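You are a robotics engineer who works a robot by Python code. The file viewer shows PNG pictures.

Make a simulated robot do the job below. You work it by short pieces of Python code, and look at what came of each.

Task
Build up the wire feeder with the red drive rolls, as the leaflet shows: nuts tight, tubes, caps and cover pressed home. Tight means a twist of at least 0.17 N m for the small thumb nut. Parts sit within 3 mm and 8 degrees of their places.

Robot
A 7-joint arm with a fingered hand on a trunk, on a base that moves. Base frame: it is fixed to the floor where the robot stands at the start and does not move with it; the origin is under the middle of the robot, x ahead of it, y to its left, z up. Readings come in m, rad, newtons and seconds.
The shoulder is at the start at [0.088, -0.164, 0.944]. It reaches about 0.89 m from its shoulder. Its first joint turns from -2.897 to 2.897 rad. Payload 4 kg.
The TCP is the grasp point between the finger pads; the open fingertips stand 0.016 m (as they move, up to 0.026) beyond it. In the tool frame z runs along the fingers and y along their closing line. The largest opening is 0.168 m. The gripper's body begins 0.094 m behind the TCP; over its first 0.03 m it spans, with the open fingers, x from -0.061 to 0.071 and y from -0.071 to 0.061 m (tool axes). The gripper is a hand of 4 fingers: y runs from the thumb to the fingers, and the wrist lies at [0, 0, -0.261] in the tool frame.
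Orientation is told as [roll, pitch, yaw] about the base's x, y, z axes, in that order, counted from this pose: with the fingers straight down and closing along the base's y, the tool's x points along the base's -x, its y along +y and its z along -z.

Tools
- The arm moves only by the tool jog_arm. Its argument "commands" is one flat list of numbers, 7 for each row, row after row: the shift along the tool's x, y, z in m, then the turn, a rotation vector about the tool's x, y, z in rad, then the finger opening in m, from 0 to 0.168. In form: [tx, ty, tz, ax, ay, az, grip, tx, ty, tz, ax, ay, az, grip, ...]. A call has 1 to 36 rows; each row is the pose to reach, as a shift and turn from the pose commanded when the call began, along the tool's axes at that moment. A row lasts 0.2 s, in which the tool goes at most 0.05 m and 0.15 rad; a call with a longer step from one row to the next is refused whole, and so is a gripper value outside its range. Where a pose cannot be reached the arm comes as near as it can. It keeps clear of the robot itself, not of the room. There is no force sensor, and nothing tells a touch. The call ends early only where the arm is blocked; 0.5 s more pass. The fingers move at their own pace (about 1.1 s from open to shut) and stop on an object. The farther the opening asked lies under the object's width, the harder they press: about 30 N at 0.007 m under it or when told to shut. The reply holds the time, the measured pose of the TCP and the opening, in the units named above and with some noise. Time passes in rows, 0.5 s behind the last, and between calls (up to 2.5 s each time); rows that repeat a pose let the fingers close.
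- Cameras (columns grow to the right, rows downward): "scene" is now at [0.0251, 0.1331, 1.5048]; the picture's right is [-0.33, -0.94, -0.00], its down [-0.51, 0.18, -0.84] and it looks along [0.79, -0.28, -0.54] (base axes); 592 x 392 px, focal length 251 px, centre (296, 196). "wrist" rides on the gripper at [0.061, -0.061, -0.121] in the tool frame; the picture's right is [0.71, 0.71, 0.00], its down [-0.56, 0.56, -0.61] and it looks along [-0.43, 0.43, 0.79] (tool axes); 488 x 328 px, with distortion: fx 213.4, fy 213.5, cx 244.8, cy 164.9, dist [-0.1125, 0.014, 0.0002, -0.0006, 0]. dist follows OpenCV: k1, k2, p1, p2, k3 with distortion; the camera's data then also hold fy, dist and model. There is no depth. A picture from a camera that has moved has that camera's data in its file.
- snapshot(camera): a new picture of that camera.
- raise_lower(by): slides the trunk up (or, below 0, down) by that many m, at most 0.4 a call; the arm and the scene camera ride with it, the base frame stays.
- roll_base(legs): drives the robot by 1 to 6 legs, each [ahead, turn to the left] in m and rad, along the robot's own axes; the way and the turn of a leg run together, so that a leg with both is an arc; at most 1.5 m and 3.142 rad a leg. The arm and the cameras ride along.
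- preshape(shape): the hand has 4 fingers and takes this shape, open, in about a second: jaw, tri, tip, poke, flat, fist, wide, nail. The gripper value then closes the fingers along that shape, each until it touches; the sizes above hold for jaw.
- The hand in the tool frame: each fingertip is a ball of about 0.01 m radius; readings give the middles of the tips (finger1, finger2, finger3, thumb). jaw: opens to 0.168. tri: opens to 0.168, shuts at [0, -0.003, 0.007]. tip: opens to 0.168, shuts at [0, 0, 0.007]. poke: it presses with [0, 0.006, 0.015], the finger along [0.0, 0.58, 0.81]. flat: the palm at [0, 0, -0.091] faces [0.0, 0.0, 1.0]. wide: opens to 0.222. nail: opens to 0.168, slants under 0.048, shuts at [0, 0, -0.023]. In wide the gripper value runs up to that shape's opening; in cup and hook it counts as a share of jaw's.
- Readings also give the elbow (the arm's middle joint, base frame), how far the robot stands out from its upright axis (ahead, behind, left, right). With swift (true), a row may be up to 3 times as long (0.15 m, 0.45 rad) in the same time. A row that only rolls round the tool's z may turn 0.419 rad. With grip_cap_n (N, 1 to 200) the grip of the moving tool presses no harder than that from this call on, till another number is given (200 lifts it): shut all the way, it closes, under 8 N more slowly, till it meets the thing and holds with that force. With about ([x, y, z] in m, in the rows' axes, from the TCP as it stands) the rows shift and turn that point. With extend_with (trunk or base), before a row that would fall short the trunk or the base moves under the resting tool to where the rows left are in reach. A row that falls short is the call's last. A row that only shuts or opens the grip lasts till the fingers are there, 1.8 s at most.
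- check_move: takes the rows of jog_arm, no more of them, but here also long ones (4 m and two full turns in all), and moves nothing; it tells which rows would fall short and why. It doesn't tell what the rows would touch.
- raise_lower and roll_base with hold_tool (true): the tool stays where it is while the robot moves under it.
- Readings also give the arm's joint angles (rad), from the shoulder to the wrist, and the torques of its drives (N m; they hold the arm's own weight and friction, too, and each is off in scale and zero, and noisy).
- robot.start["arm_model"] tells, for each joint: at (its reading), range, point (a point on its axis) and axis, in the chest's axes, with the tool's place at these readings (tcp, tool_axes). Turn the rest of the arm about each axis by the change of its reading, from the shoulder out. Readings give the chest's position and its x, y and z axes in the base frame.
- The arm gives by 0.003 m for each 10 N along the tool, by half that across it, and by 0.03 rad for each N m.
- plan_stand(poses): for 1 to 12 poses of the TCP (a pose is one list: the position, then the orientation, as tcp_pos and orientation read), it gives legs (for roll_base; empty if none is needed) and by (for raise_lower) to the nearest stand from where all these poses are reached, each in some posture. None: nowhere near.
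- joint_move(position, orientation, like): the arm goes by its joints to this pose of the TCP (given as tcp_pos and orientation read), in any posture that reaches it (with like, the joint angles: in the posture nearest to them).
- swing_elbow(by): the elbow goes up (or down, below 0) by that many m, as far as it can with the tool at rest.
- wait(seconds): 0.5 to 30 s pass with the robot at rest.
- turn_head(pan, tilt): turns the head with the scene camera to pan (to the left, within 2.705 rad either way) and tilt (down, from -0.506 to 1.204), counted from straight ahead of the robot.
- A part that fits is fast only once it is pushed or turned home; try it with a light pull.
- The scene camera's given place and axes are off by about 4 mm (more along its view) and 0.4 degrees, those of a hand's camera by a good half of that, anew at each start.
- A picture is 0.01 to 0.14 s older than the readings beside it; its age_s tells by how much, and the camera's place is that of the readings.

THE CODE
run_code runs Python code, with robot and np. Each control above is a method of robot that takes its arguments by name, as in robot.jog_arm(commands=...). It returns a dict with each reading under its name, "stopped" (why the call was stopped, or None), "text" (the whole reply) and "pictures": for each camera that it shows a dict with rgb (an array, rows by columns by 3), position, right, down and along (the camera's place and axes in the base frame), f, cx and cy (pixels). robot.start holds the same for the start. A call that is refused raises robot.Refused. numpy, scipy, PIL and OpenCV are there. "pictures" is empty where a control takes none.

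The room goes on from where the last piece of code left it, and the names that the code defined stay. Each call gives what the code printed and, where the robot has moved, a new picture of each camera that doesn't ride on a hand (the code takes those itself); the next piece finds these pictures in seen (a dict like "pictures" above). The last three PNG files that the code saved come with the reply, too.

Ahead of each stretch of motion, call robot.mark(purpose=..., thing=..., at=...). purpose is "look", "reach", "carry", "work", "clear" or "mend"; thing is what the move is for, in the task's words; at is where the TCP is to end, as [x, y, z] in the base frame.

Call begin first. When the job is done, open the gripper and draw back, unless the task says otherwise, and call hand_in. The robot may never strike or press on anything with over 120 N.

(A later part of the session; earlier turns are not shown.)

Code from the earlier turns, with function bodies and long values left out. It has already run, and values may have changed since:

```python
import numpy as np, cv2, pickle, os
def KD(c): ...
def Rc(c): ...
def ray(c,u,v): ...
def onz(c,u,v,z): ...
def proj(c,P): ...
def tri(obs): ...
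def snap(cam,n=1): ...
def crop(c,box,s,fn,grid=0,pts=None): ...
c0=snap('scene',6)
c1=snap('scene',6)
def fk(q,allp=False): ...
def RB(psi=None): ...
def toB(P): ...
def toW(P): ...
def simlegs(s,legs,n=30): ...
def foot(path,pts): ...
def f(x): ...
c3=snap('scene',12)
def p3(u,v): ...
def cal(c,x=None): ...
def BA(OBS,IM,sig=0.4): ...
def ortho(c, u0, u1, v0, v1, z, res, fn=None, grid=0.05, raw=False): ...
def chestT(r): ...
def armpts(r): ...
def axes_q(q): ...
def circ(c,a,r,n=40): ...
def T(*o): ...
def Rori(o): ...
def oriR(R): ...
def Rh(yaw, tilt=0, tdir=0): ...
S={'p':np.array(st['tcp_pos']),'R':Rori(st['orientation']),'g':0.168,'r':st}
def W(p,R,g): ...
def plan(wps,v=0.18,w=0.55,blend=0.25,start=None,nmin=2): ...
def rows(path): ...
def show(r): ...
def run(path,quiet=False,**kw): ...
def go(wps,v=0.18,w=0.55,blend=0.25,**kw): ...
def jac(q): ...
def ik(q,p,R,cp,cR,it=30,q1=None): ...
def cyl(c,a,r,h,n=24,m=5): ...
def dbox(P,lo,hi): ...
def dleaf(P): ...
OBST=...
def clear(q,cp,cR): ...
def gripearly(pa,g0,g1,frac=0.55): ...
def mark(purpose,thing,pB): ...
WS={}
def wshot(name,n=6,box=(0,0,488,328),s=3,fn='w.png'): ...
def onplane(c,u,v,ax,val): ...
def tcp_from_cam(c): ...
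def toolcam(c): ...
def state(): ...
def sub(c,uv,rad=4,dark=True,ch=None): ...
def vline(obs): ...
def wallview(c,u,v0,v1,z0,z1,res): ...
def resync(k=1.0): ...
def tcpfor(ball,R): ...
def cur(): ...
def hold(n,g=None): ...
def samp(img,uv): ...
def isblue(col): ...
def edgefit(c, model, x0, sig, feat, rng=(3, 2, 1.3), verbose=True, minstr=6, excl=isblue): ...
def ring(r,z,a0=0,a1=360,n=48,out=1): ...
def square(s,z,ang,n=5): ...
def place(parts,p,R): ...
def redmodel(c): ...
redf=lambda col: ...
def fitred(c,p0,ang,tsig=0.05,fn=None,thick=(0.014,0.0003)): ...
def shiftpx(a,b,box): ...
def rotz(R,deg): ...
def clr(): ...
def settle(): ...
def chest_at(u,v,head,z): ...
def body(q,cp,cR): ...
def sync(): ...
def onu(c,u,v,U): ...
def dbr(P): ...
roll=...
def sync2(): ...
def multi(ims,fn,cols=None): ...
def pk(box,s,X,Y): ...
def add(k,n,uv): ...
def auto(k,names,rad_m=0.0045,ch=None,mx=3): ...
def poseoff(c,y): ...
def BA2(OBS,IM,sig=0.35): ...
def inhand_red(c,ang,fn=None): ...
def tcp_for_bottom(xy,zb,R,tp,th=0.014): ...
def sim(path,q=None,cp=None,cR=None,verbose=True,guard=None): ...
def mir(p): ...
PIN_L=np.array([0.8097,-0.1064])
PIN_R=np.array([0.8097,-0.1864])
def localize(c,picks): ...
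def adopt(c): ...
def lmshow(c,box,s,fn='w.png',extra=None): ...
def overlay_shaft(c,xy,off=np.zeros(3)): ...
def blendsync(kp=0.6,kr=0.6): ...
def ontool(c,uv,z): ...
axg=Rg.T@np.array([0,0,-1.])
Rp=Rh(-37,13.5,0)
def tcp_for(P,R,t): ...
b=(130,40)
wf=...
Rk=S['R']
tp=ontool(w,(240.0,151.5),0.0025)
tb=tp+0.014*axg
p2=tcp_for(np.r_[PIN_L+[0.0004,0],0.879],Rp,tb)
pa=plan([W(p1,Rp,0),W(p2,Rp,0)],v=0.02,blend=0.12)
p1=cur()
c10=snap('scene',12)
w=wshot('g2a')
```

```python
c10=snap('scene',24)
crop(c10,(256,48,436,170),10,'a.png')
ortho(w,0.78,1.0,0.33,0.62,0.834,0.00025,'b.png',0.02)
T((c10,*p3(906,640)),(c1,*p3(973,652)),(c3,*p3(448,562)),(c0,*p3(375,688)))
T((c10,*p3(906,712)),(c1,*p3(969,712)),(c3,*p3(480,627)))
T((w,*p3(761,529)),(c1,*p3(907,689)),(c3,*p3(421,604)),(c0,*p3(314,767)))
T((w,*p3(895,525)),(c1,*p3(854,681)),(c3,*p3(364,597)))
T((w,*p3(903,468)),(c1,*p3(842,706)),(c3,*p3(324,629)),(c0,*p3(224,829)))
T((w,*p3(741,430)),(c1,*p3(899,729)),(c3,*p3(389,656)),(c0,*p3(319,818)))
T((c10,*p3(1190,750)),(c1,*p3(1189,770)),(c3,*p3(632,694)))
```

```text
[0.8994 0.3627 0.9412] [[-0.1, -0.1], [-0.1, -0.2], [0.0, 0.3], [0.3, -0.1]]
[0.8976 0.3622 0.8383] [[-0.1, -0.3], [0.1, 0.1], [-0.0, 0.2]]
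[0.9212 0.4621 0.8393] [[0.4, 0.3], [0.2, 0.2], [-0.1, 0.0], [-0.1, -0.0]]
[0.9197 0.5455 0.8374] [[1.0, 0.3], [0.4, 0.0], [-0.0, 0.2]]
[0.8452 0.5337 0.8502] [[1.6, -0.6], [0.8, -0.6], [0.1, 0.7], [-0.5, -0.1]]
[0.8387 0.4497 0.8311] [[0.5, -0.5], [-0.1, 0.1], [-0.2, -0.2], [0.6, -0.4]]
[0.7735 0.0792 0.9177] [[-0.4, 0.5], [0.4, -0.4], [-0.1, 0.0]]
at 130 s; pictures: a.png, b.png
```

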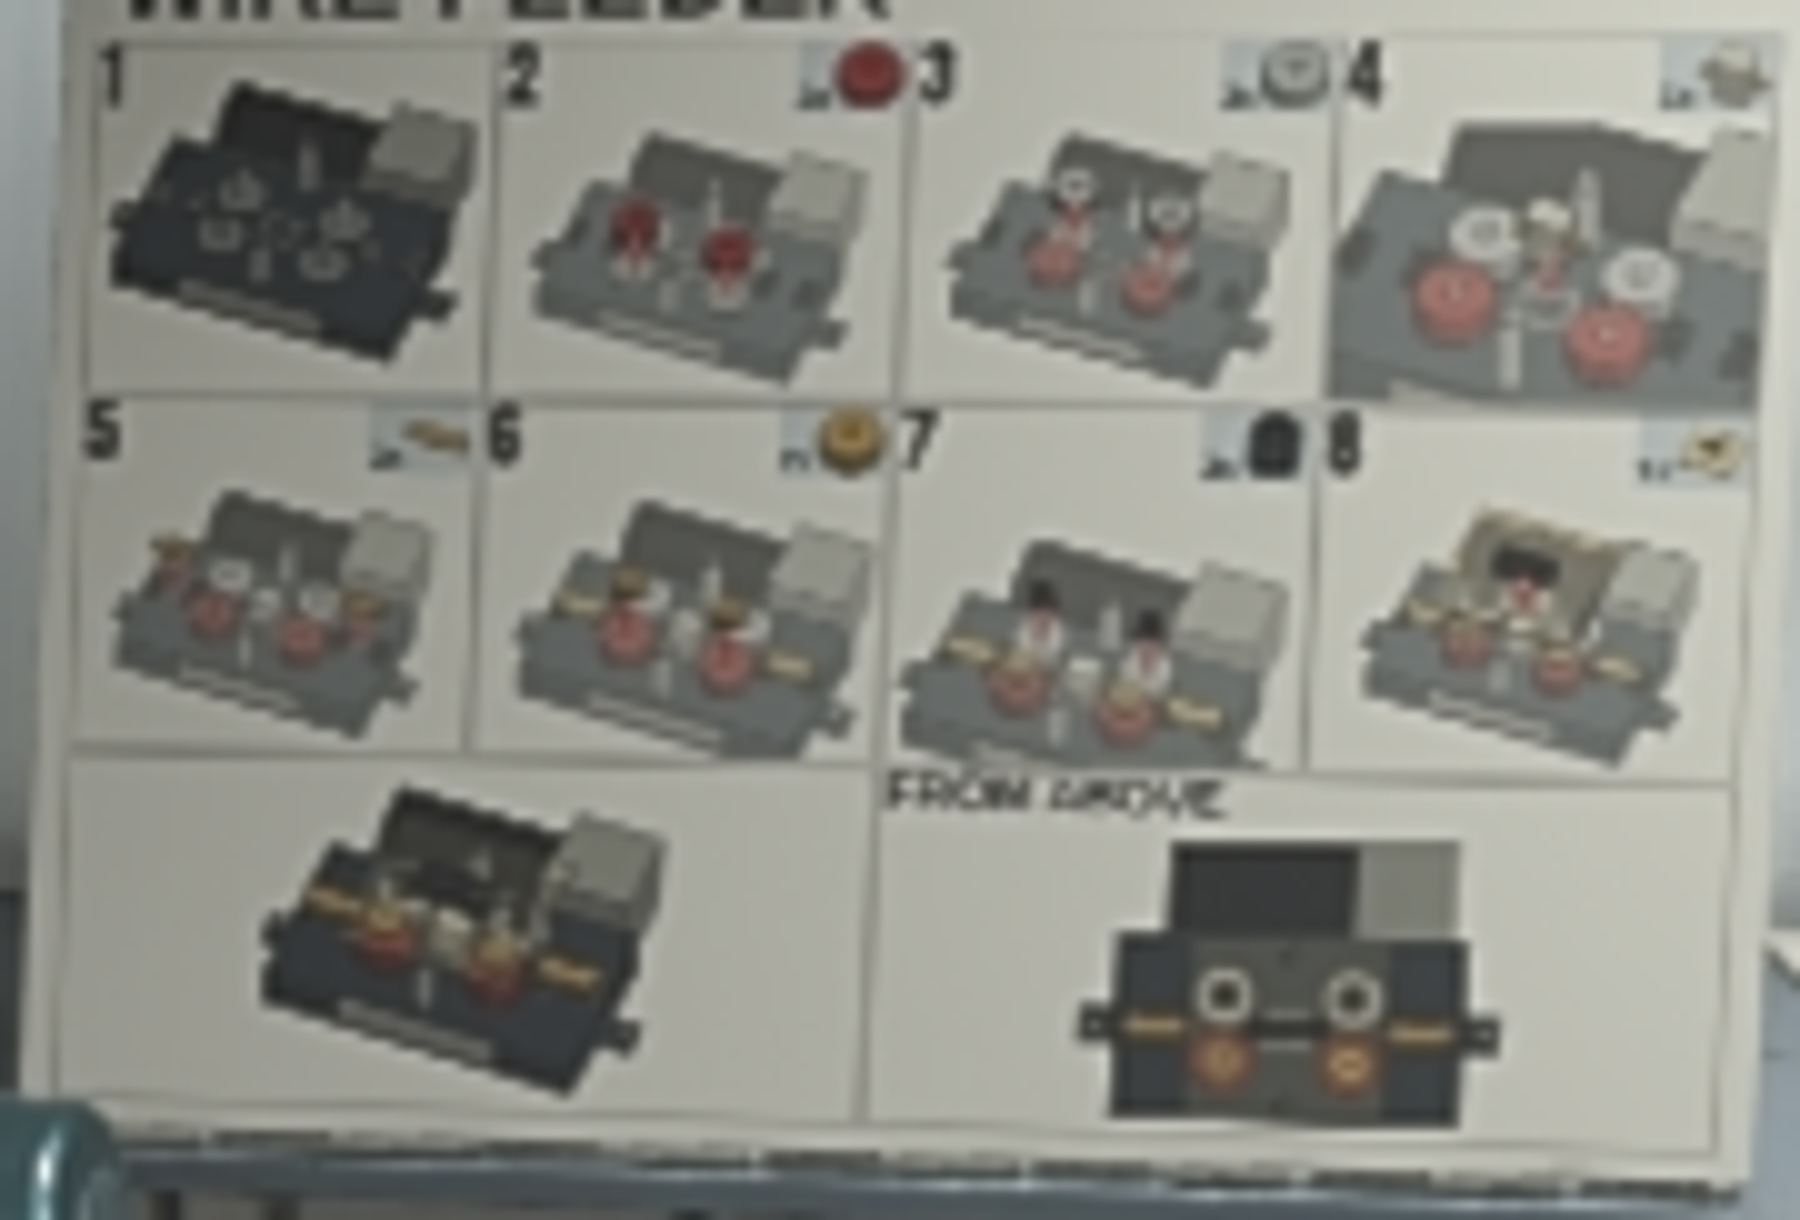

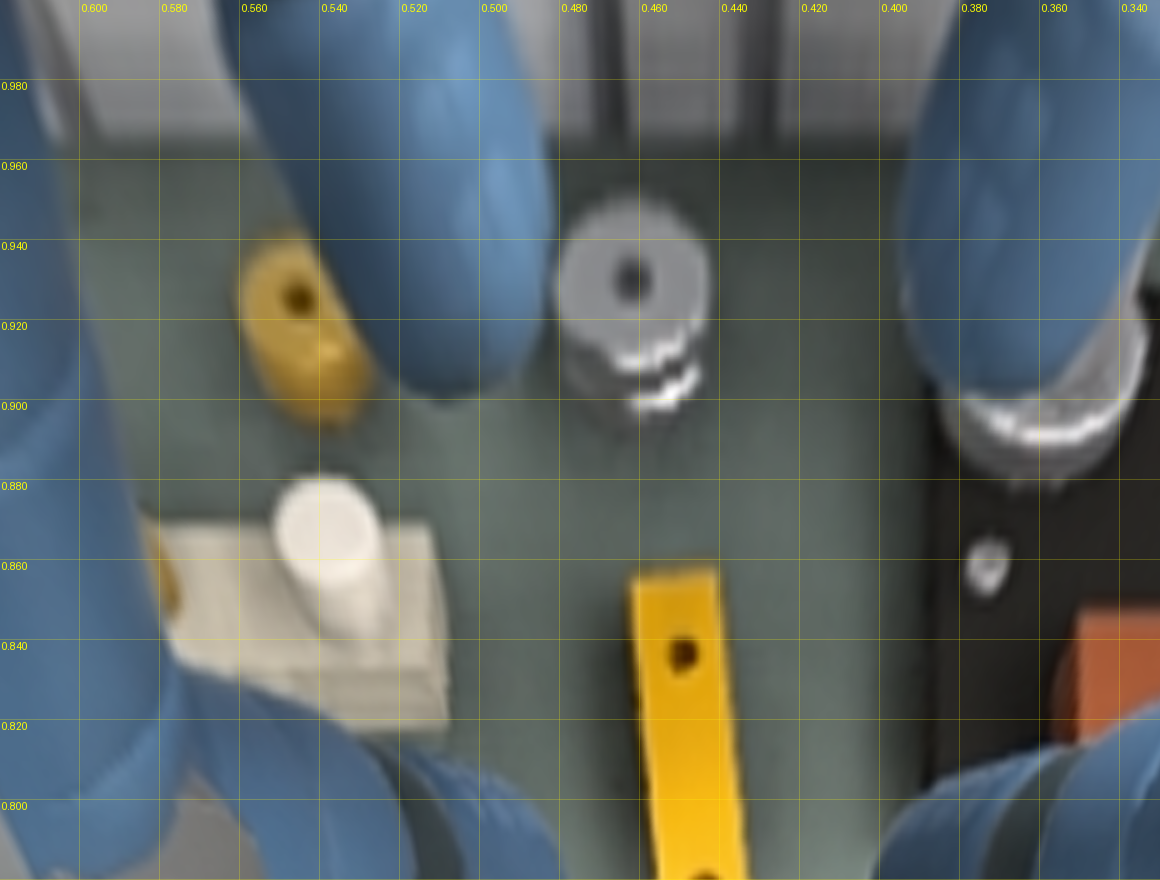

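```python
OBST['seamarm']=lambda P:np.minimum(np.maximum(np.hypot(P[:,0]-0.899,P[:,1]-0.3625)-0.022,P[:,2]-0.947),dbox(P,[0.875,0.11,0.915],[0.925,0.36,0.985]))
OBST['torch']=lambda P:np.maximum(np.hypot(P[:,0]-0.773,P[:,1]-0.079)-0.019,P[:,2]-0.925)
cp,cR=chestT(S['r']);qn=np.array(S['r']['joint angles'])
def chk(q,cp_,cR_,lim=0.02): return {o:(round(d*1000),k) for o,(d,k) in clear(q,cp_,cR_).items() if d<lim}
for cz in (0.85,0.87):
  for tu,tv in ((4,2),(4,3),(4,4),(5,3),(5,4),(6,3)):
    R=Rh(-45,np.hypot(tu,tv),np.rad2deg(np.arctan2(tv,tu)));cp2=cp.copy();cp2[2]=cz
    q,e=ik([1.45,0.1,0.55,1.05,0.3,1.4,-1.0],toW([0.9255,0.462,0.839]),R,cp2,cR,100,1.45)
    print(cz,tu,tv,q.round(2),round(e,4),chk(q,cp2,cR))
```

```text
0.85 4 2 [ 1.45  0.12  0.52  1.04 -0.27  1.5  -0.52] 0.0188 {'shelf': (11, 'cable'), 'leaf': (16, 'cable'), 'wall': (8, 'knuckle'), 'bracket': (-4, 'j6')}
0.85 4 3 [ 1.45  0.14  0.5   1.08 -0.3   1.49 -0.52] 0.0295 {'shelf': (11, 'cable'), 'leaf': (16, 'cable'), 'wall': (11, 'knuckle'), 'seamarm': (19, 'knuckle'), 'bracket': (1, 'j6')}
0.85 4 4 [ 1.45  0.15  0.48  1.12 -0.3   1.46 -0.53] 0.038 {'shelf': (13, 'cable'), 'leaf': (18, 'cable'), 'wall': (15, 'knuckle'), 'seamarm': (20, 'knuckle'), 'bracket': (7, 'j6')}
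0.85 5 3 [ 1.45  0.14  0.49  1.09 -0.3   1.46 -0.51] 0.0185 {'shelf': (11, 'cable'), 'leaf': (16, 'cable'), 'wall': (10, 'knuckle'), 'bracket': (0, 'j6')}
0.85 5 4 [ 1.45  0.24  0.6   0.92 -0.9   1.5  -0.01] 0.0255 {'shelf': (17, 'cable'), 'wall': (11, 'knuckle'), 'seamarm': (18, 'knuckle'), 'bracket': (15, 'j6')}
0.85 6 3 [ 1.45  0.19  0.56  0.98 -0.66  1.48 -0.2 ] 0.0114 {'shelf': (13, 'cable'), 'leaf': (18, 'cable'), 'wall': (5, 'knuckle'), 'bracket': (4, 'j6')}
0.87 4 2 [ 1.45  0.12  0.55  1.06 -0.31  1.45 -0.49] 0.0 {'shelf': (6, 'cable'), 'leaf': (11, 'cable'), 'wall': (2, 'knuckle'), 'bracket': (-7, 'j6')}
0.87 4 3 [ 1.45  0.17  0.59  1.   -0.59  1.47 -0.26] 0.0 {'shelf': (8, 'cable'), 'leaf': (13, 'cable'), 'wall': (2, 'knuckle'), 'bracket': (-3, 'j6')}
0.87 4 4 [ 1.45  0.16  0.54  1.1  -0.44  1.42 -0.41] 0.0082 {'shelf': (8, 'cable'), 'leaf': (13, 'cable'), 'wall': (6, 'knuckle'), 'bracket': (1, 'j6')}
0.87 5 3 [ 1.45  0.14  0.53  1.09 -0.38  1.42 -0.44] 0.0 {'shelf': (6, 'cable'), 'leaf': (11, 'cable'), 'wall': (3, 'knuckle'), 'bracket': (-4, 'j6')}
0.87 5 4 [ 1.45  0.18  0.56  1.05 -0.55  1.43 -0.31] 0.0 {'shelf': (7, 'cable'), 'leaf': (12, 'cable'), 'wall': (3, 'knuckle'), 'bracket': (0, 'j6')}
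0.87 6 3 [ 1.45  0.13  0.5   1.14 -0.3   1.39 -0.51] 0.0 {'shelf': (4, 'cable'), 'leaf': (9, 'cable'), 'wall': (3, 'knuckle'), 'bracket': (-3, 'j6')}
at 130 s; pictures: none, as the robot has not moved
```

```python
blendsync(0.8,0.8)
pre=[0.862,0.460,0.903]
pa=plan([W(pre,Rh(-45,30),0.058)],v=0.16,blend=0.3);sim(pa,guard=0.004)
mark('reach','grey pressure roll',[0.924,0.462,0.843])
r=run(pa,quiet=True)
S['r']=robot.raise_lower(by=-0.10,hold_tool=True);show(S['r']);clr();state()
w=wshot('g2b',fn=None)
ortho(w,0.84,0.99,0.38,0.54,0.8345,0.00016,'a.png',0.01)
c11=snap('scene',8);crop(c11,(180,90,340,240),8,'b.png',10,proj(cal(c11),toW(np.array([[0.985,v,z] for v in(0.485,0.505) for z in(1.085,1.1,1.12)]))));
```

```text
n 9 q [ 1.29  0.28 -0.12  2.1  -0.01  0.64 -0.79] e 0.0 {'leaf': (0.0251, 'j6', 8), 'seamarm': (0.0177, 'knuckle', 8), 'bracket': (0.0299, 'j6', 5)}
t 134.1 tcpB [0.8624 0.4609 0.9037] err [0.3787 0.8763 0.7   ] rot [5.2016 5.2469 0.363 ] w 0.0583 stop None
  q [1.293, 0.269, -0.159, 1.789, -0.009, 0.991, -0.78] tau [-0.21, 0.0, -4.55, -9.2, -0.04, -0.91, -0.05] chest z 0.8473
  tips [[0.0379, -0.0001, 0.0058], [-0.0006, 0.0382, 0.0066], [-0.0387, 0.0001, 0.0065], [0.0, -0.0394, 0.007]]
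{'shelf': (0.0286, 'j6'), 'leaf': (0.0244, 'j6'), 'bench': (0.0311, 'j2'), 'seamarm': (0.0189, 'knuckle'), 'bracket': (0.0325, 'j6')}
settled [0.8621 0.4602 0.9021] err mm [ 0.0995  0.2416 -0.8963] rot mrad [3.3537 3.8232 1.4831]
at 134 s; pictures: scene, a.png, b.png
```

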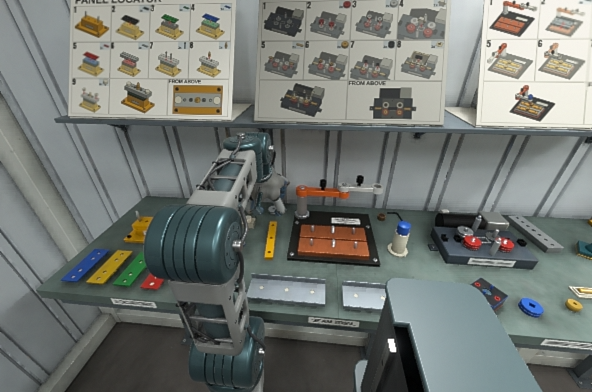

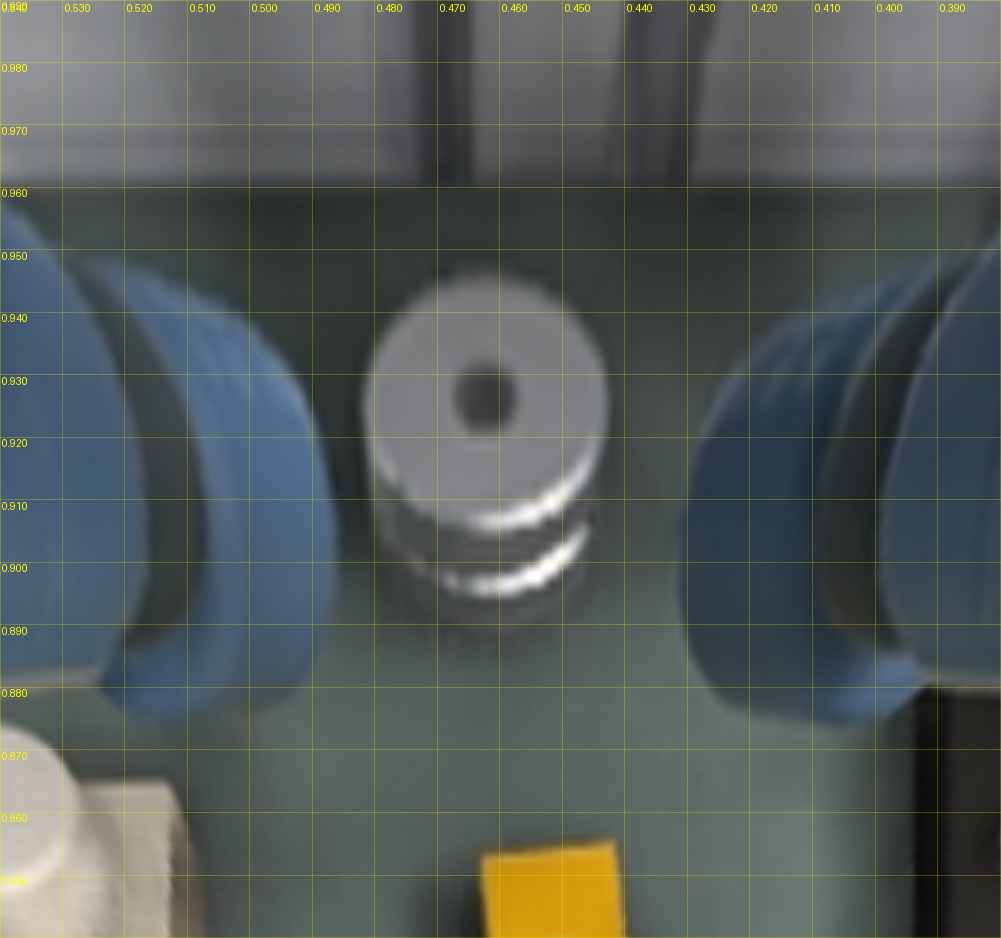

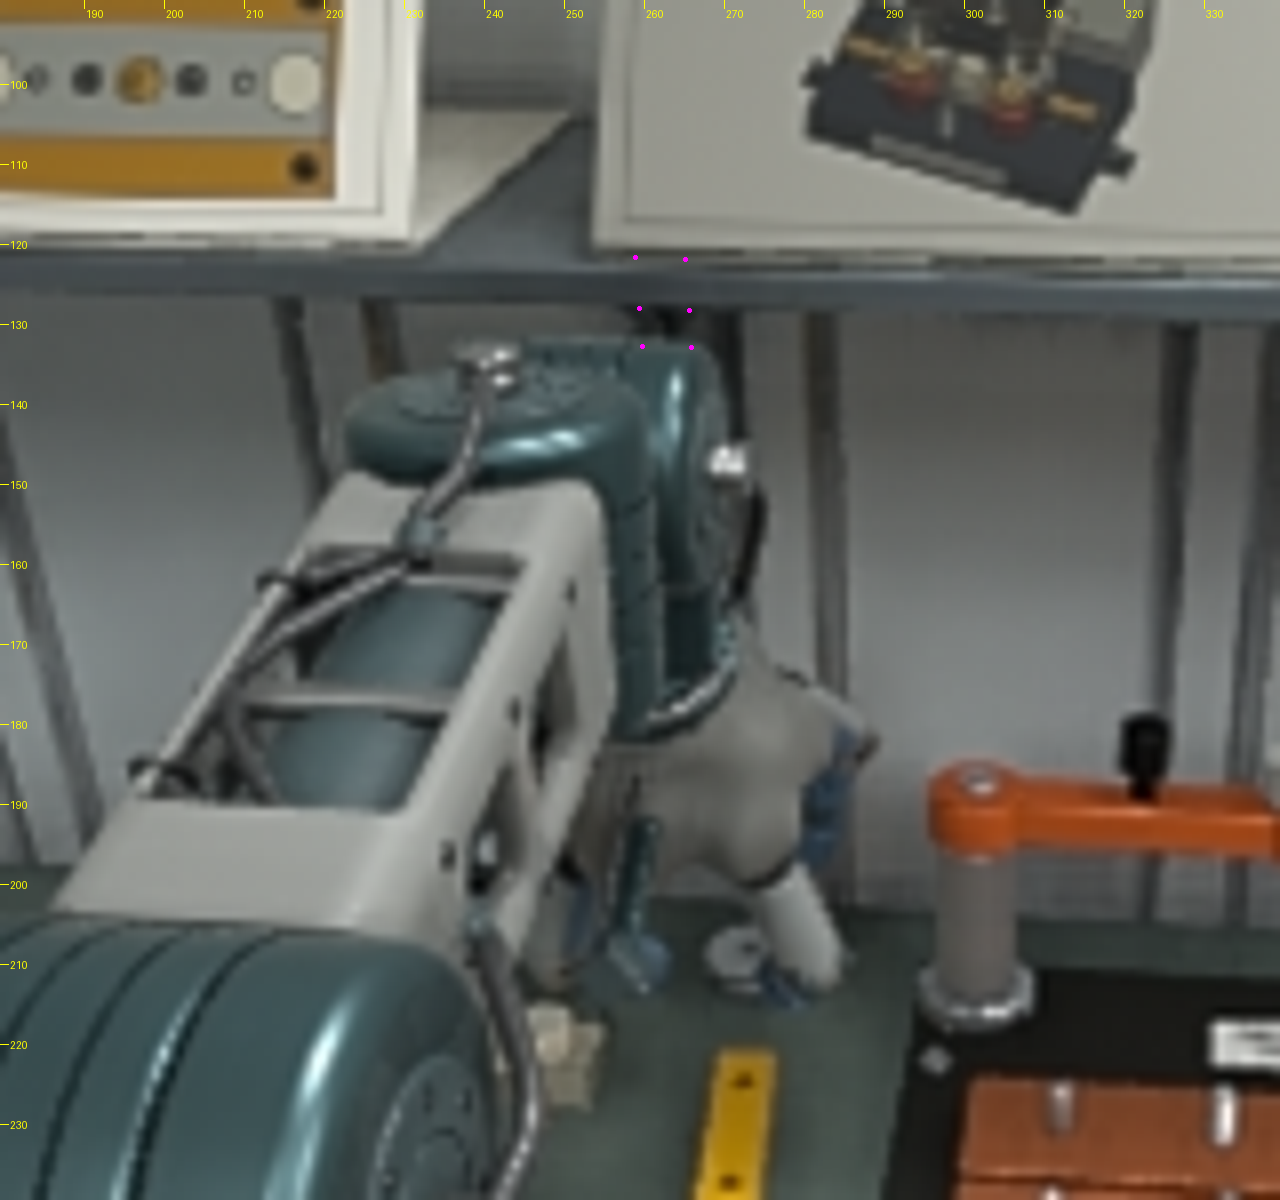

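```python
blendsync(0.6,0.6)
R11=Rh(-45,11.5,0);pg=np.array([0.9195,0.4625,0.8448])
pa=plan([W([0.895,0.461,0.866],Rh(-45,24),0.058),W([0.914,0.4625,0.849],Rh(-45,16),0.056),W(pg,R11,0.056)],v=0.07,w=0.28,blend=0.18)
pa+=[W(pg,R11,0.056),W(pg,R11,0.039),W(pg,R11,0.039)]
pa+=plan([W([0.918,0.4405,0.8440],Rh(-45,11,0),0.039)],v=0.03,blend=0.12,start=pa[-1])
sim(pa,guard=0.001)
mark('work','grey pressure roll',[0.918,0.4405,0.844])
r=run(pa+[pa[-1]],grip_cap_n=6);clr();state()
w=wshot('g2c',box=(150,70,340,230),s=6)
ortho(w,0.87,0.97,0.39,0.49,0.8345,0.00016,'a.png',0.01);
```

```text
n 19 q [ 1.38  0.2   0.36  1.26 -0.02  1.32 -0.79] e 0.0 {'shelf': (0.0035, 'cable', 8), 'leaf': (0.007, 'cable', 7), 'wall': (0.0145, 'knuckle', 9), 'bench': (0.0281, 'j2', 18), 'seamarm': (0.0141, 'knuckle', 2), 'bracket': (0.0034, 'j6', 15)}
t 139.5 tcpB [0.9186 0.4424 0.844 ] err [0.6381 1.863  0.    ] rot [-5.8408 -2.1369 -0.1875] w 0.0387 stop None
  q [1.365, 0.208, 0.365, 1.255, 0.002, 1.328, -0.805] tau [0.18, 0.19, -8.26, -8.65, 0.26, -0.05, -0.07] chest z 0.8474
  tips [[0.0293, 0.0003, 0.0069], [0.0002, 0.0289, 0.0055], [-0.0286, -0.0005, 0.0063], [-0.0006, -0.0286, 0.0073]]
{'shelf': (0.003, 'cable'), 'leaf': (0.008, 'cable'), 'wall': (0.0156, 'knuckle'), 'bench': (0.0284, 'j2'), 'seamarm': (0.0148, 'knuckle'), 'bracket': (0.007, 'j6')}
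settled [0.9165 0.4418 0.8439] err mm [-1.4644  1.2524 -0.0923] rot mrad [-4.0817 -2.3766  1.2577]
at 140 s; pictures: scene, w.png, a.png
```

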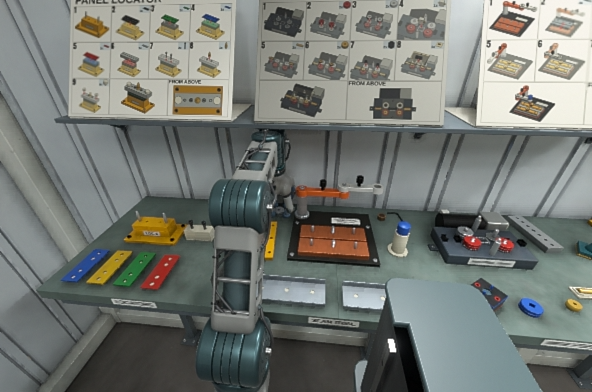

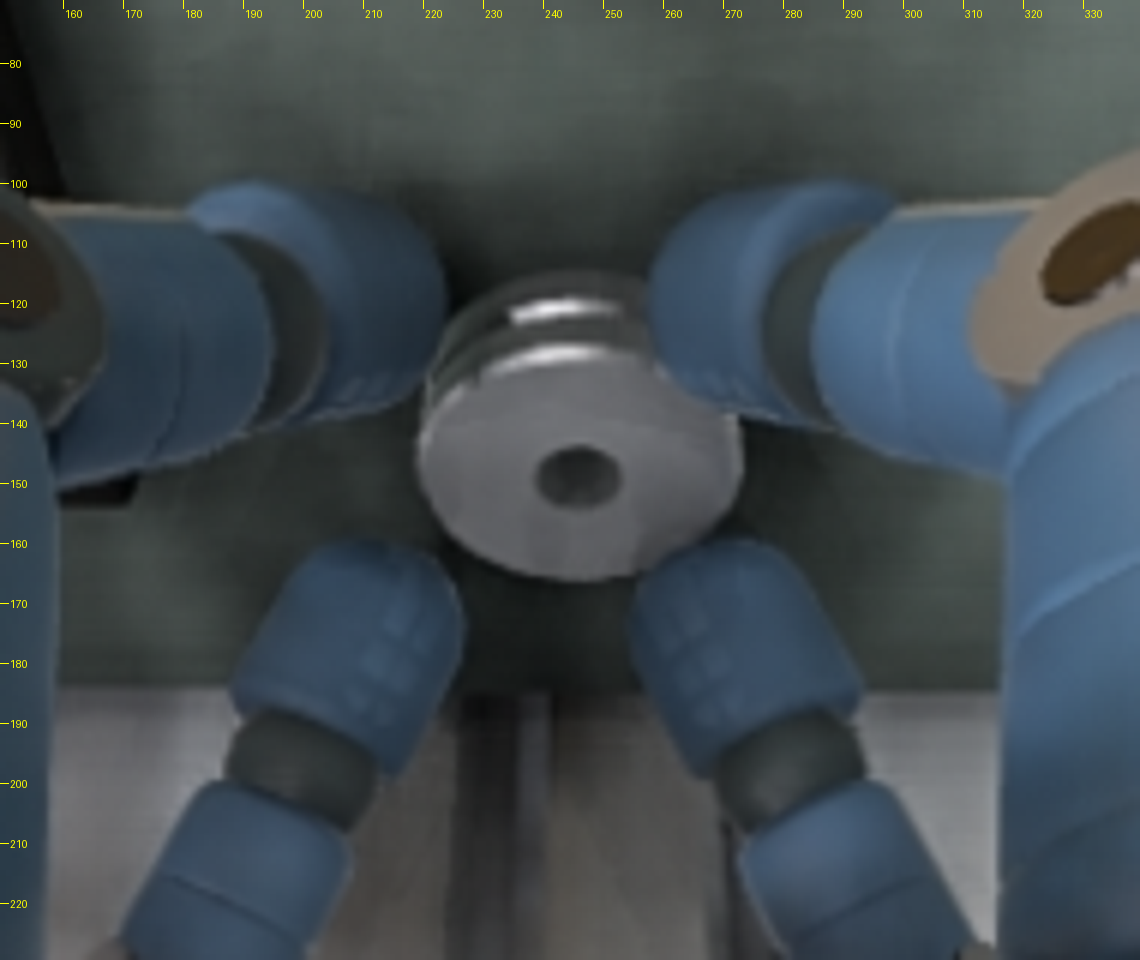

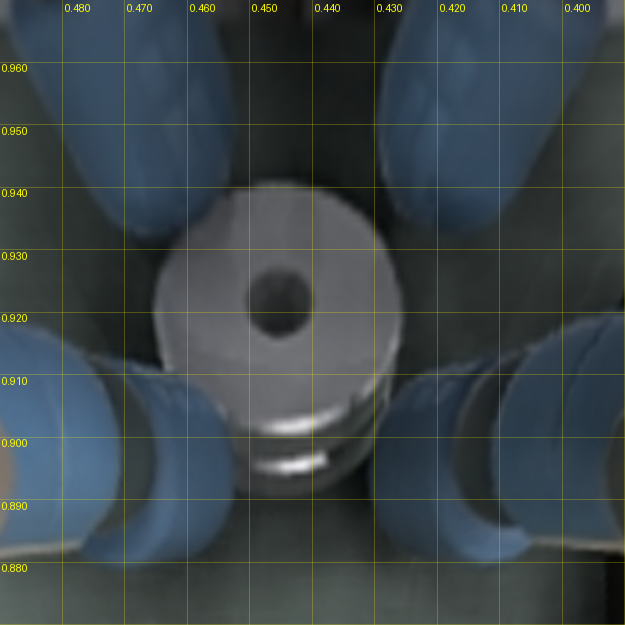

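```python
Rg=Rh(-45,5,7);pg=np.array([0.9218,0.4415,0.8378])
pa=[(S['p'],S['R'],0.052)]
pa+=plan([W(pg+[-0.001,0,0.0055],Rh(-45,8,5),0.052),W(pg+[0,0,0.004],Rg,0.052),W(pg,Rg,0.052)],v=0.025,w=0.15,blend=0.12,start=pa[-1])
sim(pa,guard=0.001)
mark('reach','grey pressure roll',pg)
r=run(pa+[pa[-1]]);clr();state()
w=wshot('g2d',box=(180,95,300,195),s=6,fn='a.png')
if not r['stopped']:
    r=run([W(pg,Rg,0.046),W(pg,Rg,0.0),W(pg,Rg,0.0),W(pg,Rg,0.0)],grip_cap_n=15);clr()
    w=wshot('g2e',box=(180,95,300,195),s=8)
```

```text
n 7 q [ 1.43  0.15  0.51  1.05 -0.17  1.49 -0.64] e 0.0 {'shelf': (0.004, 'cable', 0), 'leaf': (0.009, 'cable', 0), 'wall': (0.0062, 'knuckle', 6), 'bench': (0.0265, 'j2', 5), 'seamarm': (0.0095, 'knuckle', 5), 'bracket': (0.0064, 'j6', 5)}
t 141.9 tcpB [0.9222 0.4411 0.8404] err [ 0.4126 -0.3831  2.6   ] rot [-7.1878 -4.5648 -2.359 ] w 0.0515 stop None
  q [1.407, 0.169, 0.504, 1.047, -0.082, 1.497, -0.721] tau [-0.35, 0.15, -8.45, -7.91, 0.13, -0.43, -0.06] chest z 0.8474
  tips [[0.0343, 0.0007, 0.0068], [-0.0004, 0.0357, 0.0068], [-0.0353, 0.0, 0.007], [-0.0004, -0.0353, 0.0073]]
{'shelf': (0.008, 'cable'), 'leaf': (0.013, 'cable'), 'wall': (0.0065, 'knuckle'), 'bench': (0.0275, 'j2'), 'seamarm': (0.0097, 'knuckle'), 'bracket': (0.0071, 'j6')}
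settled [0.9207 0.4428 0.8392] err mm [-1.0522  1.3057  1.4385] rot mrad [-6.7722 -7.094   0.2446]
t 143.8 tcpB [0.9219 0.443  0.8377] err [ 0.1363  1.4645 -0.1   ] rot [-3.6506 -3.8676 -1.2436] w 0.0355 stop None
  q [1.41, 0.168, 0.506, 1.051, -0.094, 1.494, -0.71] tau [1.01, -0.14, -9.03, -7.69, 0.04, -0.39, 0.0] chest z 0.8473
  tips [[0.026, -0.0005, 0.0067], [0.0003, 0.0254, 0.0072], [-0.0251, -0.0013, 0.0065], [0.0001, -0.0253, 0.0065]]
{'shelf': (0.0097, 'cable'), 'leaf': (0.0147, 'cable'), 'wall': (0.0063, 'knuckle'), 'bench': (0.0273, 'j2'), 'seamarm': (0.0096, 'knuckle'), 'bracket': (0.0073, 'j6')}
at 144 s; pictures: scene, a.png, w.png
```

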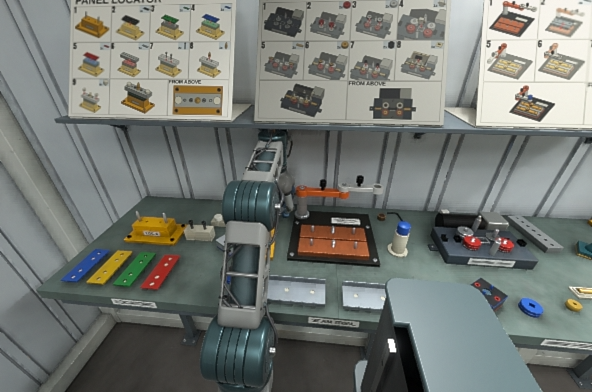

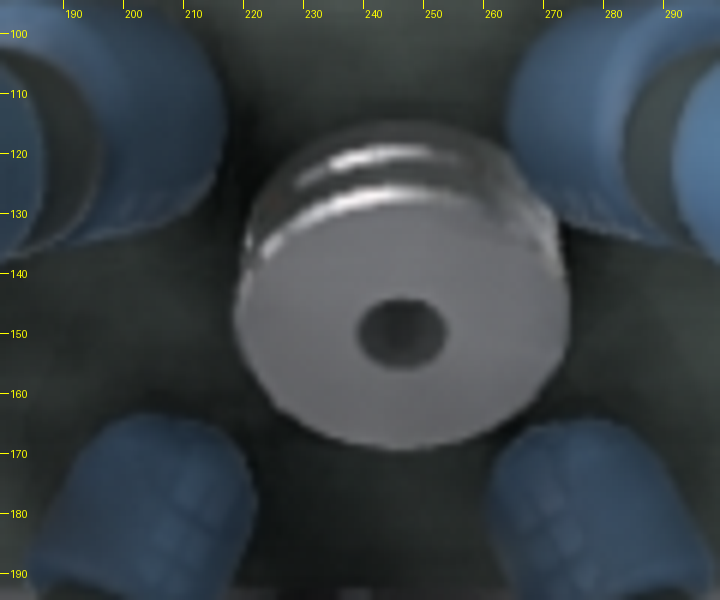

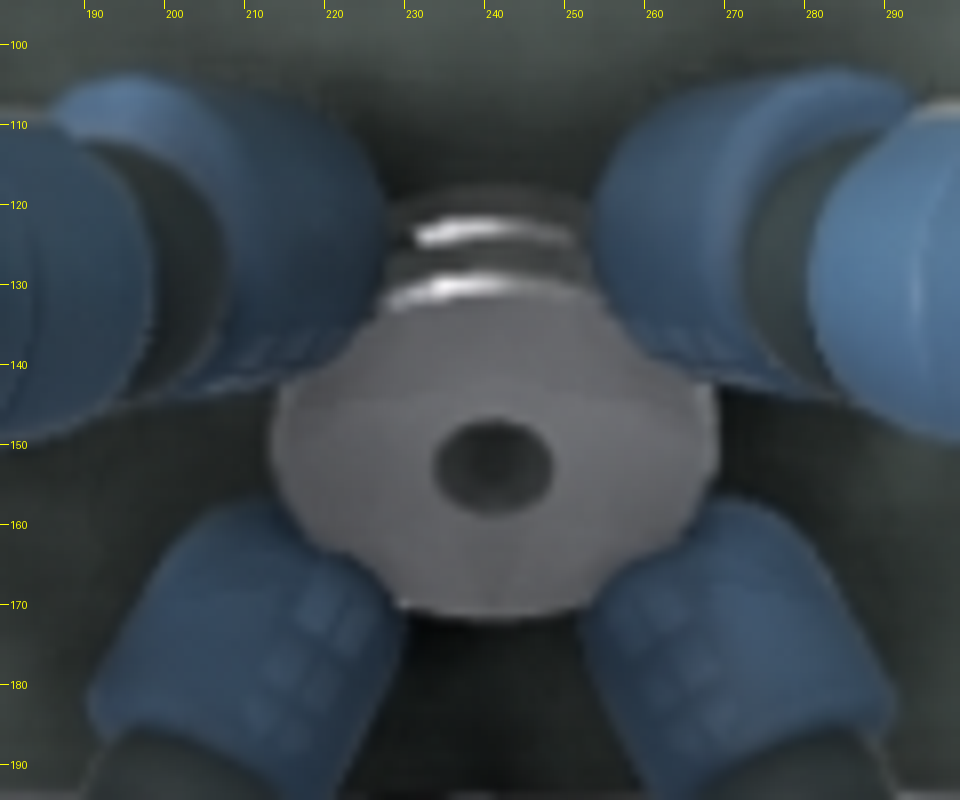

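```python
pa=plan([W(pg+[-0.002,0.002,0.004],Rh(-45,7,5),0),W([0.912,0.447,0.850],Rh(-45,15,0),0),W([0.892,0.455,0.868],Rh(-45,24,0),0),W([0.855,0.458,0.902],Rh(-45,29,0),0),W([0.79,0.455,0.94],Rh(-49,22,0),0),W([0.70,0.44,0.962],Rh(-53,14,0),0)],v=0.12,w=0.33,blend=0.2)
sim(pa,guard=0.002)
mark('carry','grey pressure roll',[0.8097,-0.1864,0.895])
r=run(pa)
w=wshot('g2f',box=(180,95,300,195),s=8);print(shiftpx(WS['g2e'],w,(228,140,254,164)))
```

```text
n 17 q [ 1.48  0.06 -0.45  1.73 -0.09  1.62 -0.54] e 0.0 {'shelf': (0.0016, 'cable', 2), 'leaf': (0.0066, 'cable', 2), 'wall': (0.0072, 'knuckle', 0), 'bench': (0.026, 'j2', 16), 'seamarm': (0.0096, 'knuckle', 6), 'bracket': (0.0063, 'j6', 1)}
Traceback (most recent call last):
  File "code69", line 3, in <module>
    sim(pa,guard=0.002)
    ~~~^^^^^^^^^^^^^^^^
  File "code49", line 10, in sim
    if guard is not None and (min(x[0] for x in worst.values())<guard or em>0.003): raise RuntimeError('too tight')
                                                                                    ^^^^^^^^^^^^^^^^^^^^^^^^^^^^^^^
RuntimeError: too tight
at 144 s; pictures: none, as the robot has not moved
```

```python
pa=plan([W(pg+[-0.002,0.001,0.003],Rh(-45,7,5),0),W([0.911,0.446,0.8462],Rh(-45,15,0),0),W([0.890,0.455,0.861],Rh(-45,24,0),0),W([0.853,0.458,0.897],Rh(-45,29,0),0),W([0.79,0.455,0.94],Rh(-49,22,0),0),W([0.70,0.44,0.962],Rh(-53,14,0),0)],v=0.12,w=0.33,blend=0.2)
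sim(pa,guard=0.003)
mark('carry','grey pressure roll',[0.8097,-0.1864,0.895])
r=run(pa)
w=wshot('g2f',box=(180,95,300,195),s=8);print(shiftpx(WS['g2e'],w,(228,140,254,164)))
```

```text
n 17 q [ 1.48  0.06 -0.45  1.73 -0.09  1.62 -0.54] e 0.0 {'shelf': (0.0036, 'cable', 2), 'leaf': (0.0086, 'cable', 2), 'wall': (0.0072, 'knuckle', 0), 'bench': (0.026, 'j2', 16), 'seamarm': (0.0095, 'knuckle', 6), 'bracket': (0.0071, 'j6', 0)}
t 147.5 tcpB [0.7004 0.4398 0.9612] err [ 0.3909 -0.1876 -0.8   ] rot [-3.2381 -0.4612 -3.2725] w 0.0349 stop None
  q [1.424, 0.14, -0.449, 1.726, -0.044, 1.62, -0.606] tau [-0.51, -0.28, -2.11, -8.94, 0.1, -0.35, -0.03] chest z 0.8474
  tips [[0.026, -0.0005, 0.0067], [0.0001, 0.0259, 0.0057], [-0.0251, -0.0013, 0.0065], [0.0001, -0.0253, 0.0065]]
[-0.4645 -0.4906]
at 148 s; pictures: scene, w.png
```

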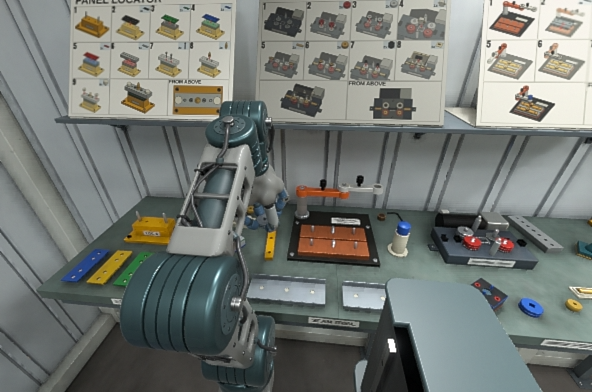

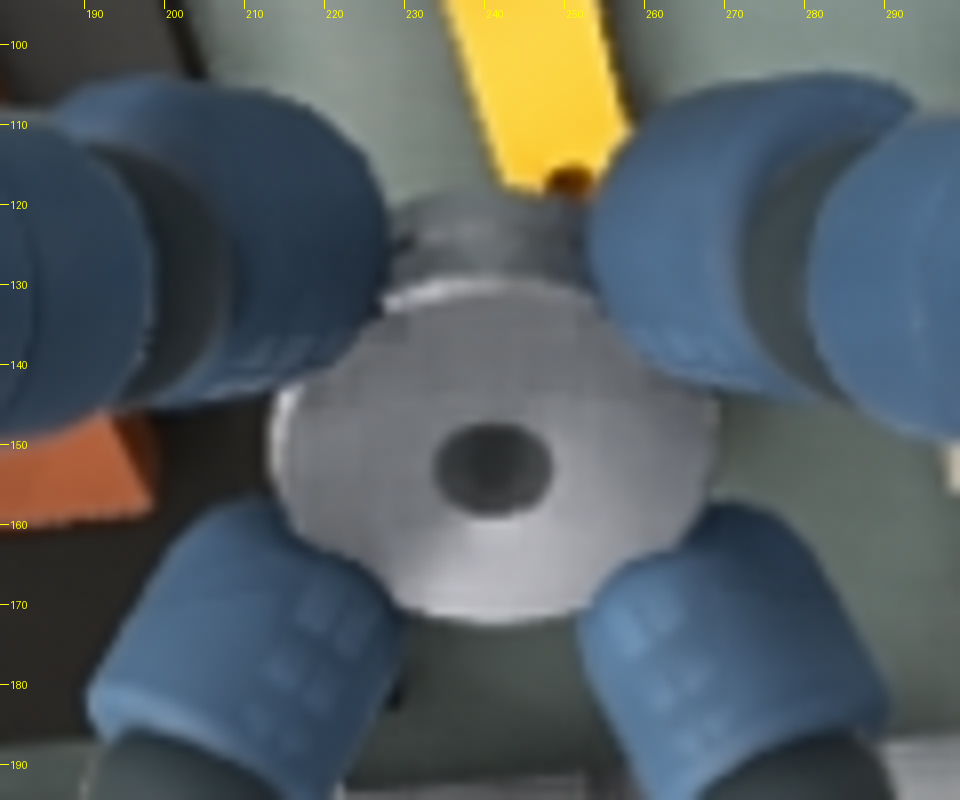

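```python
roll([[-0.585,0.008]]);blendsync(0.7,0.7)
tp=ontool(w,(241.1,152.7),0.0025);axg=Rg.T@np.array([0,0,-1.]);tb=tp+0.014*axg;print(tp,tb)
Rp=Rh(-53,13.5,0)
ph=tcp_for(np.r_[PIN_R,0.891],Rp,tb);print(ph)
pa=plan([W([0.785,-0.186,0.945],Rp,0),W(ph+[-0.003,0,0.014],Rp,0),W(ph,Rp,0)],v=0.12,blend=0.25);sim(pa,guard=0.003)
r=run(pa+[pa[-1]]);clr();state()
w=wshot('g2g',fn=None);lmshow(w,(130,30,370,210),7);
```

```text
t 151.0 tcpB [ 0.6939 -0.1434  0.9615] err [-0.0333  0.8698 -0.3003] rot [-1.8295  3.1851 -6.3139] w 0.0341 stop None
  q [1.424, 0.138, -0.447, 1.726, -0.042, 1.62, -0.606] tau [-0.22, -0.06, -1.87, -8.87, 0.04, -0.44, -0.03] chest z 0.8471
  tips [[0.026, -0.0005, 0.0067], [0.0001, 0.0259, 0.0057], [-0.0251, -0.0013, 0.0065], [0.0001, -0.0253, 0.0065]]
chestB [ 0.2841 -0.2303  0.8471] 89.68
[-0.0004  0.0007  0.0025] [ 0.0003 -0.0002  0.0164]
[ 0.8062 -0.1865  0.9071]
n 9 q [ 1.69 -0.15 -0.09  1.62  0.03  1.38 -0.65] e 0.0 {'shelf': (0.0103, 'neck', 6), 'leaf': (0.0104, 'j6', 8)}
t 153.2 tcpB [ 0.8052 -0.1851  0.9075] err [-1.0227  1.4305  0.4163] rot [-4.3283 -2.6234 -4.1246] w 0.0339 stop None
  q [1.674, -0.129, -0.094, 1.613, 0.049, 1.386, -0.67] tau [0.34, -0.08, -5.49, -9.16, -0.09, -0.51, 0.01] chest z 0.8471
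  tips [[0.026, -0.0005, 0.0067], [0.0001, 0.0259, 0.0057], [-0.0251, -0.0013, 0.0065], [0.0001, -0.0253, 0.0065]]
{'shelf': (0.0103, 'j6'), 'leaf': (0.0103, 'j6'), 'bench': (0.032, 'j2')}
settled [ 0.8048 -0.1858  0.9076] err mm [-1.4486  0.736   0.5539] rot mrad [-3.9212 -4.1618 -4.6295]
at 153 s; pictures: scene, w.png
```

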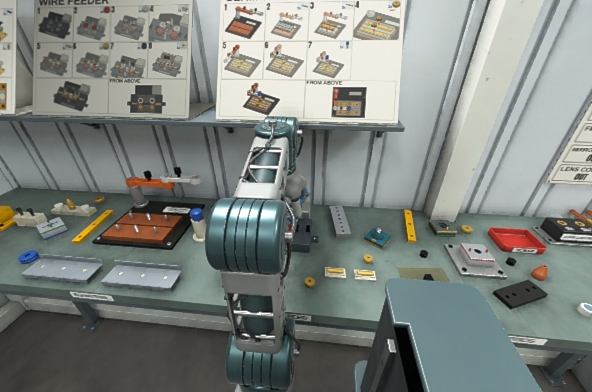

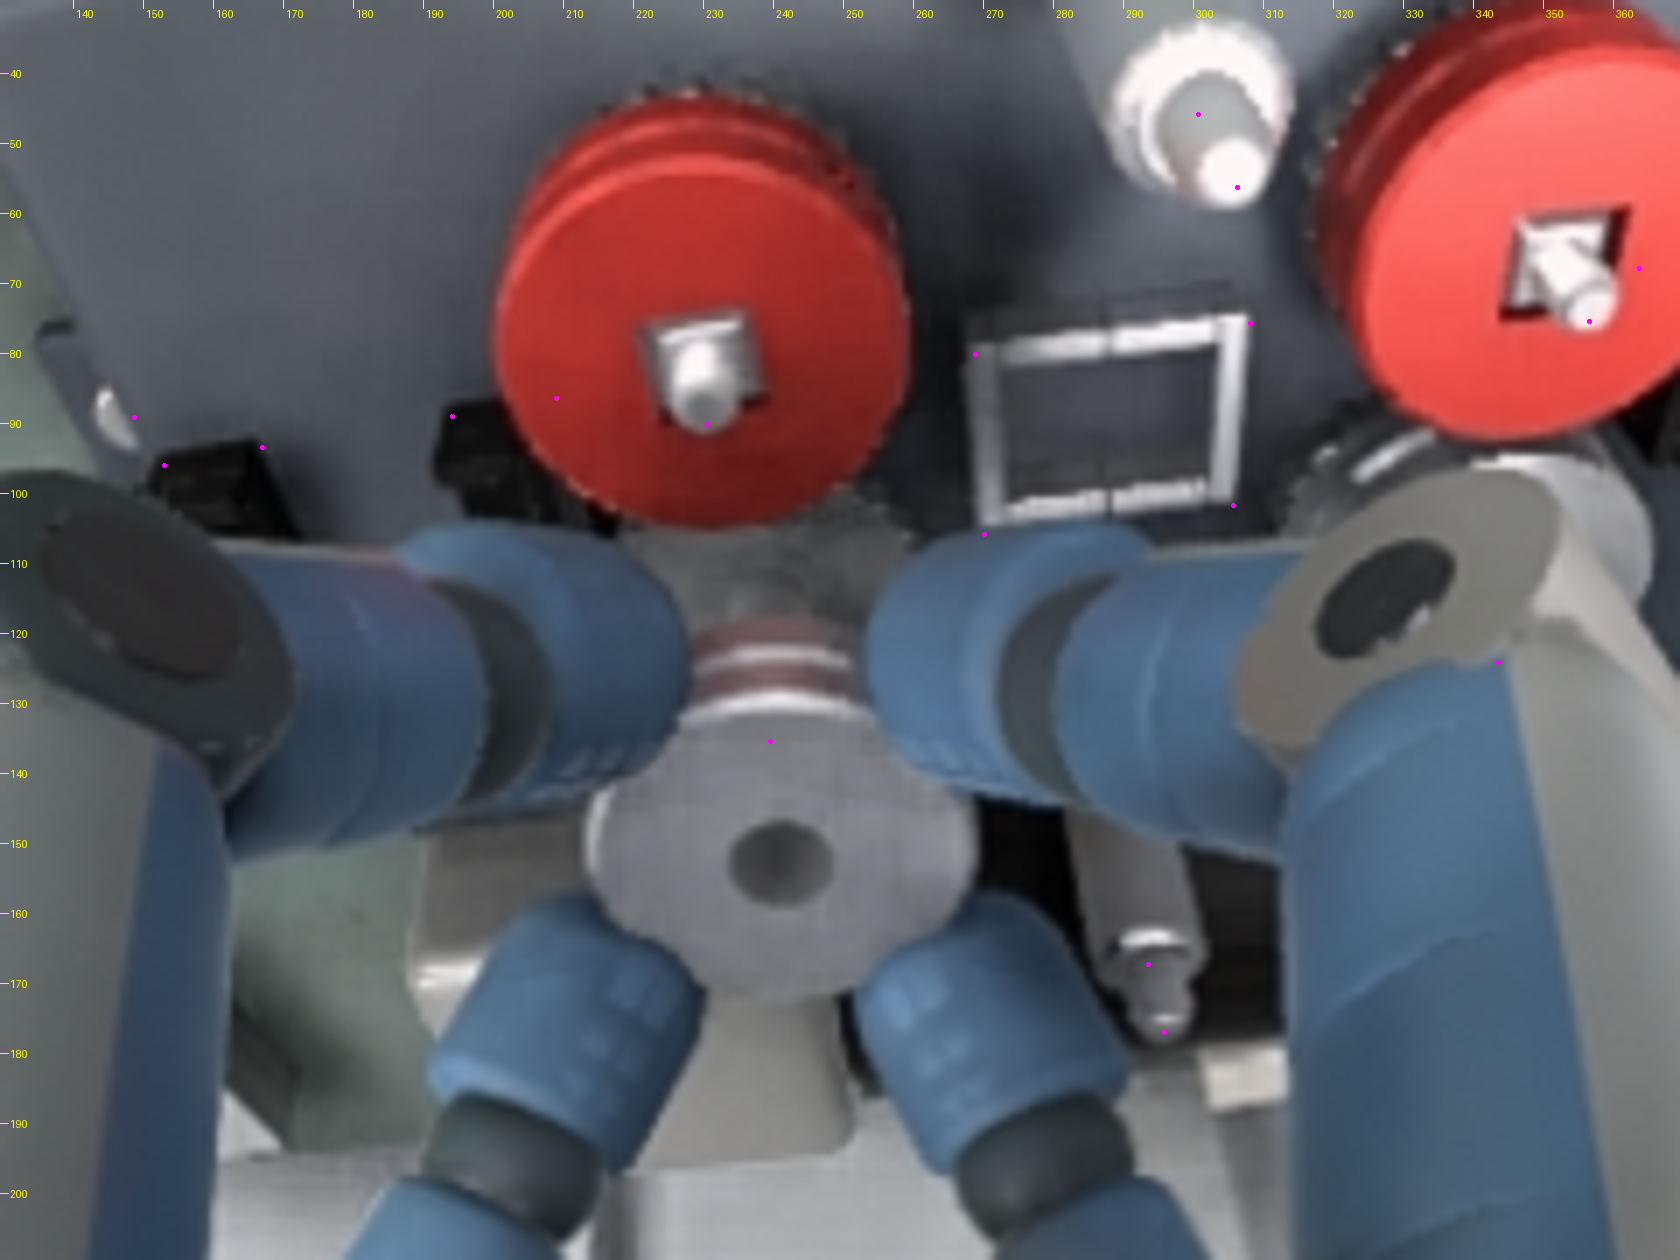

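```python
b=(130,30)
wf=localize(w,{'studR':pk(b,7,704,409),'studL':pk(b,7,1590,305),'postR':pk(b,7,1163,1024),'postF':pk(b,7,1232,174),'skFR':pk(b,7,970,345),'skFL':pk(b,7,1250,314),'skRL':pk(b,7,1232,498),'co1R':pk(b,7,259,439)})
Rk=S['R'];adopt(wf);Rt_=S['R'];S['R']=Rk
tbb=Rk.T@Rt_@tb
p1=tcp_for(np.r_[PIN_R,0.888],Rp,tbb);print((p1-cur())*1000)
p2=tcp_for(np.r_[PIN_R+[0.0002,0],0.878],Rp,tbb)
pa=plan([W(p1,Rp,0),W(p2,Rp,0)],v=0.02,blend=0.12);sim(pa,guard=0.003)
r=run(pa+[pa[-1]]);state()
w=wshot('g2h',fn=None);lmshow(w,(160,50,330,200),7);
```

```text
offset [-0.3183 -0.8396 -0.5437  0.8129  0.2734  0.3862] res px [-0.1  0.6 -0.2  0.7 -0.   0.1  0.2 -0.4  0.4 -0.  -0.2 -0.1 -0.  -0.3  0.  -0. ]
adopt shift [-0.5607  0.918   1.0374] [-4.2387 -5.0011 -5.1742]
[ 0.48   -0.8317 -4.0546]
n 5 q [ 1.69 -0.14 -0.1   1.67  0.02  1.34 -0.65] e 0.0 {'shelf': (0.0106, 'j6', 1), 'leaf': (0.0106, 'j6', 1)}
t 154.9 tcpB [ 0.807  -0.1862  0.8953] err [0.6338 0.2188 1.2335] rot [-4.3283 -2.6234 -4.1246] w 0.0342 stop None
  q [1.682, -0.133, -0.098, 1.663, 0.031, 1.337, -0.656] tau [0.52, 0.24, -5.12, -8.88, 0.17, -0.06, -0.03] chest z 0.8471
  tips [[0.026, -0.0005, 0.0067], [0.0001, 0.0259, 0.0057], [-0.0251, -0.0013, 0.0065], [0.0001, -0.0253, 0.0065]]
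settled [ 0.8063 -0.1869  0.8937] err mm [-0.041  -0.4763 -0.3943] rot mrad [-2.4064 -2.8431 -3.3965]
at 155 s; pictures: scene, w.png
```

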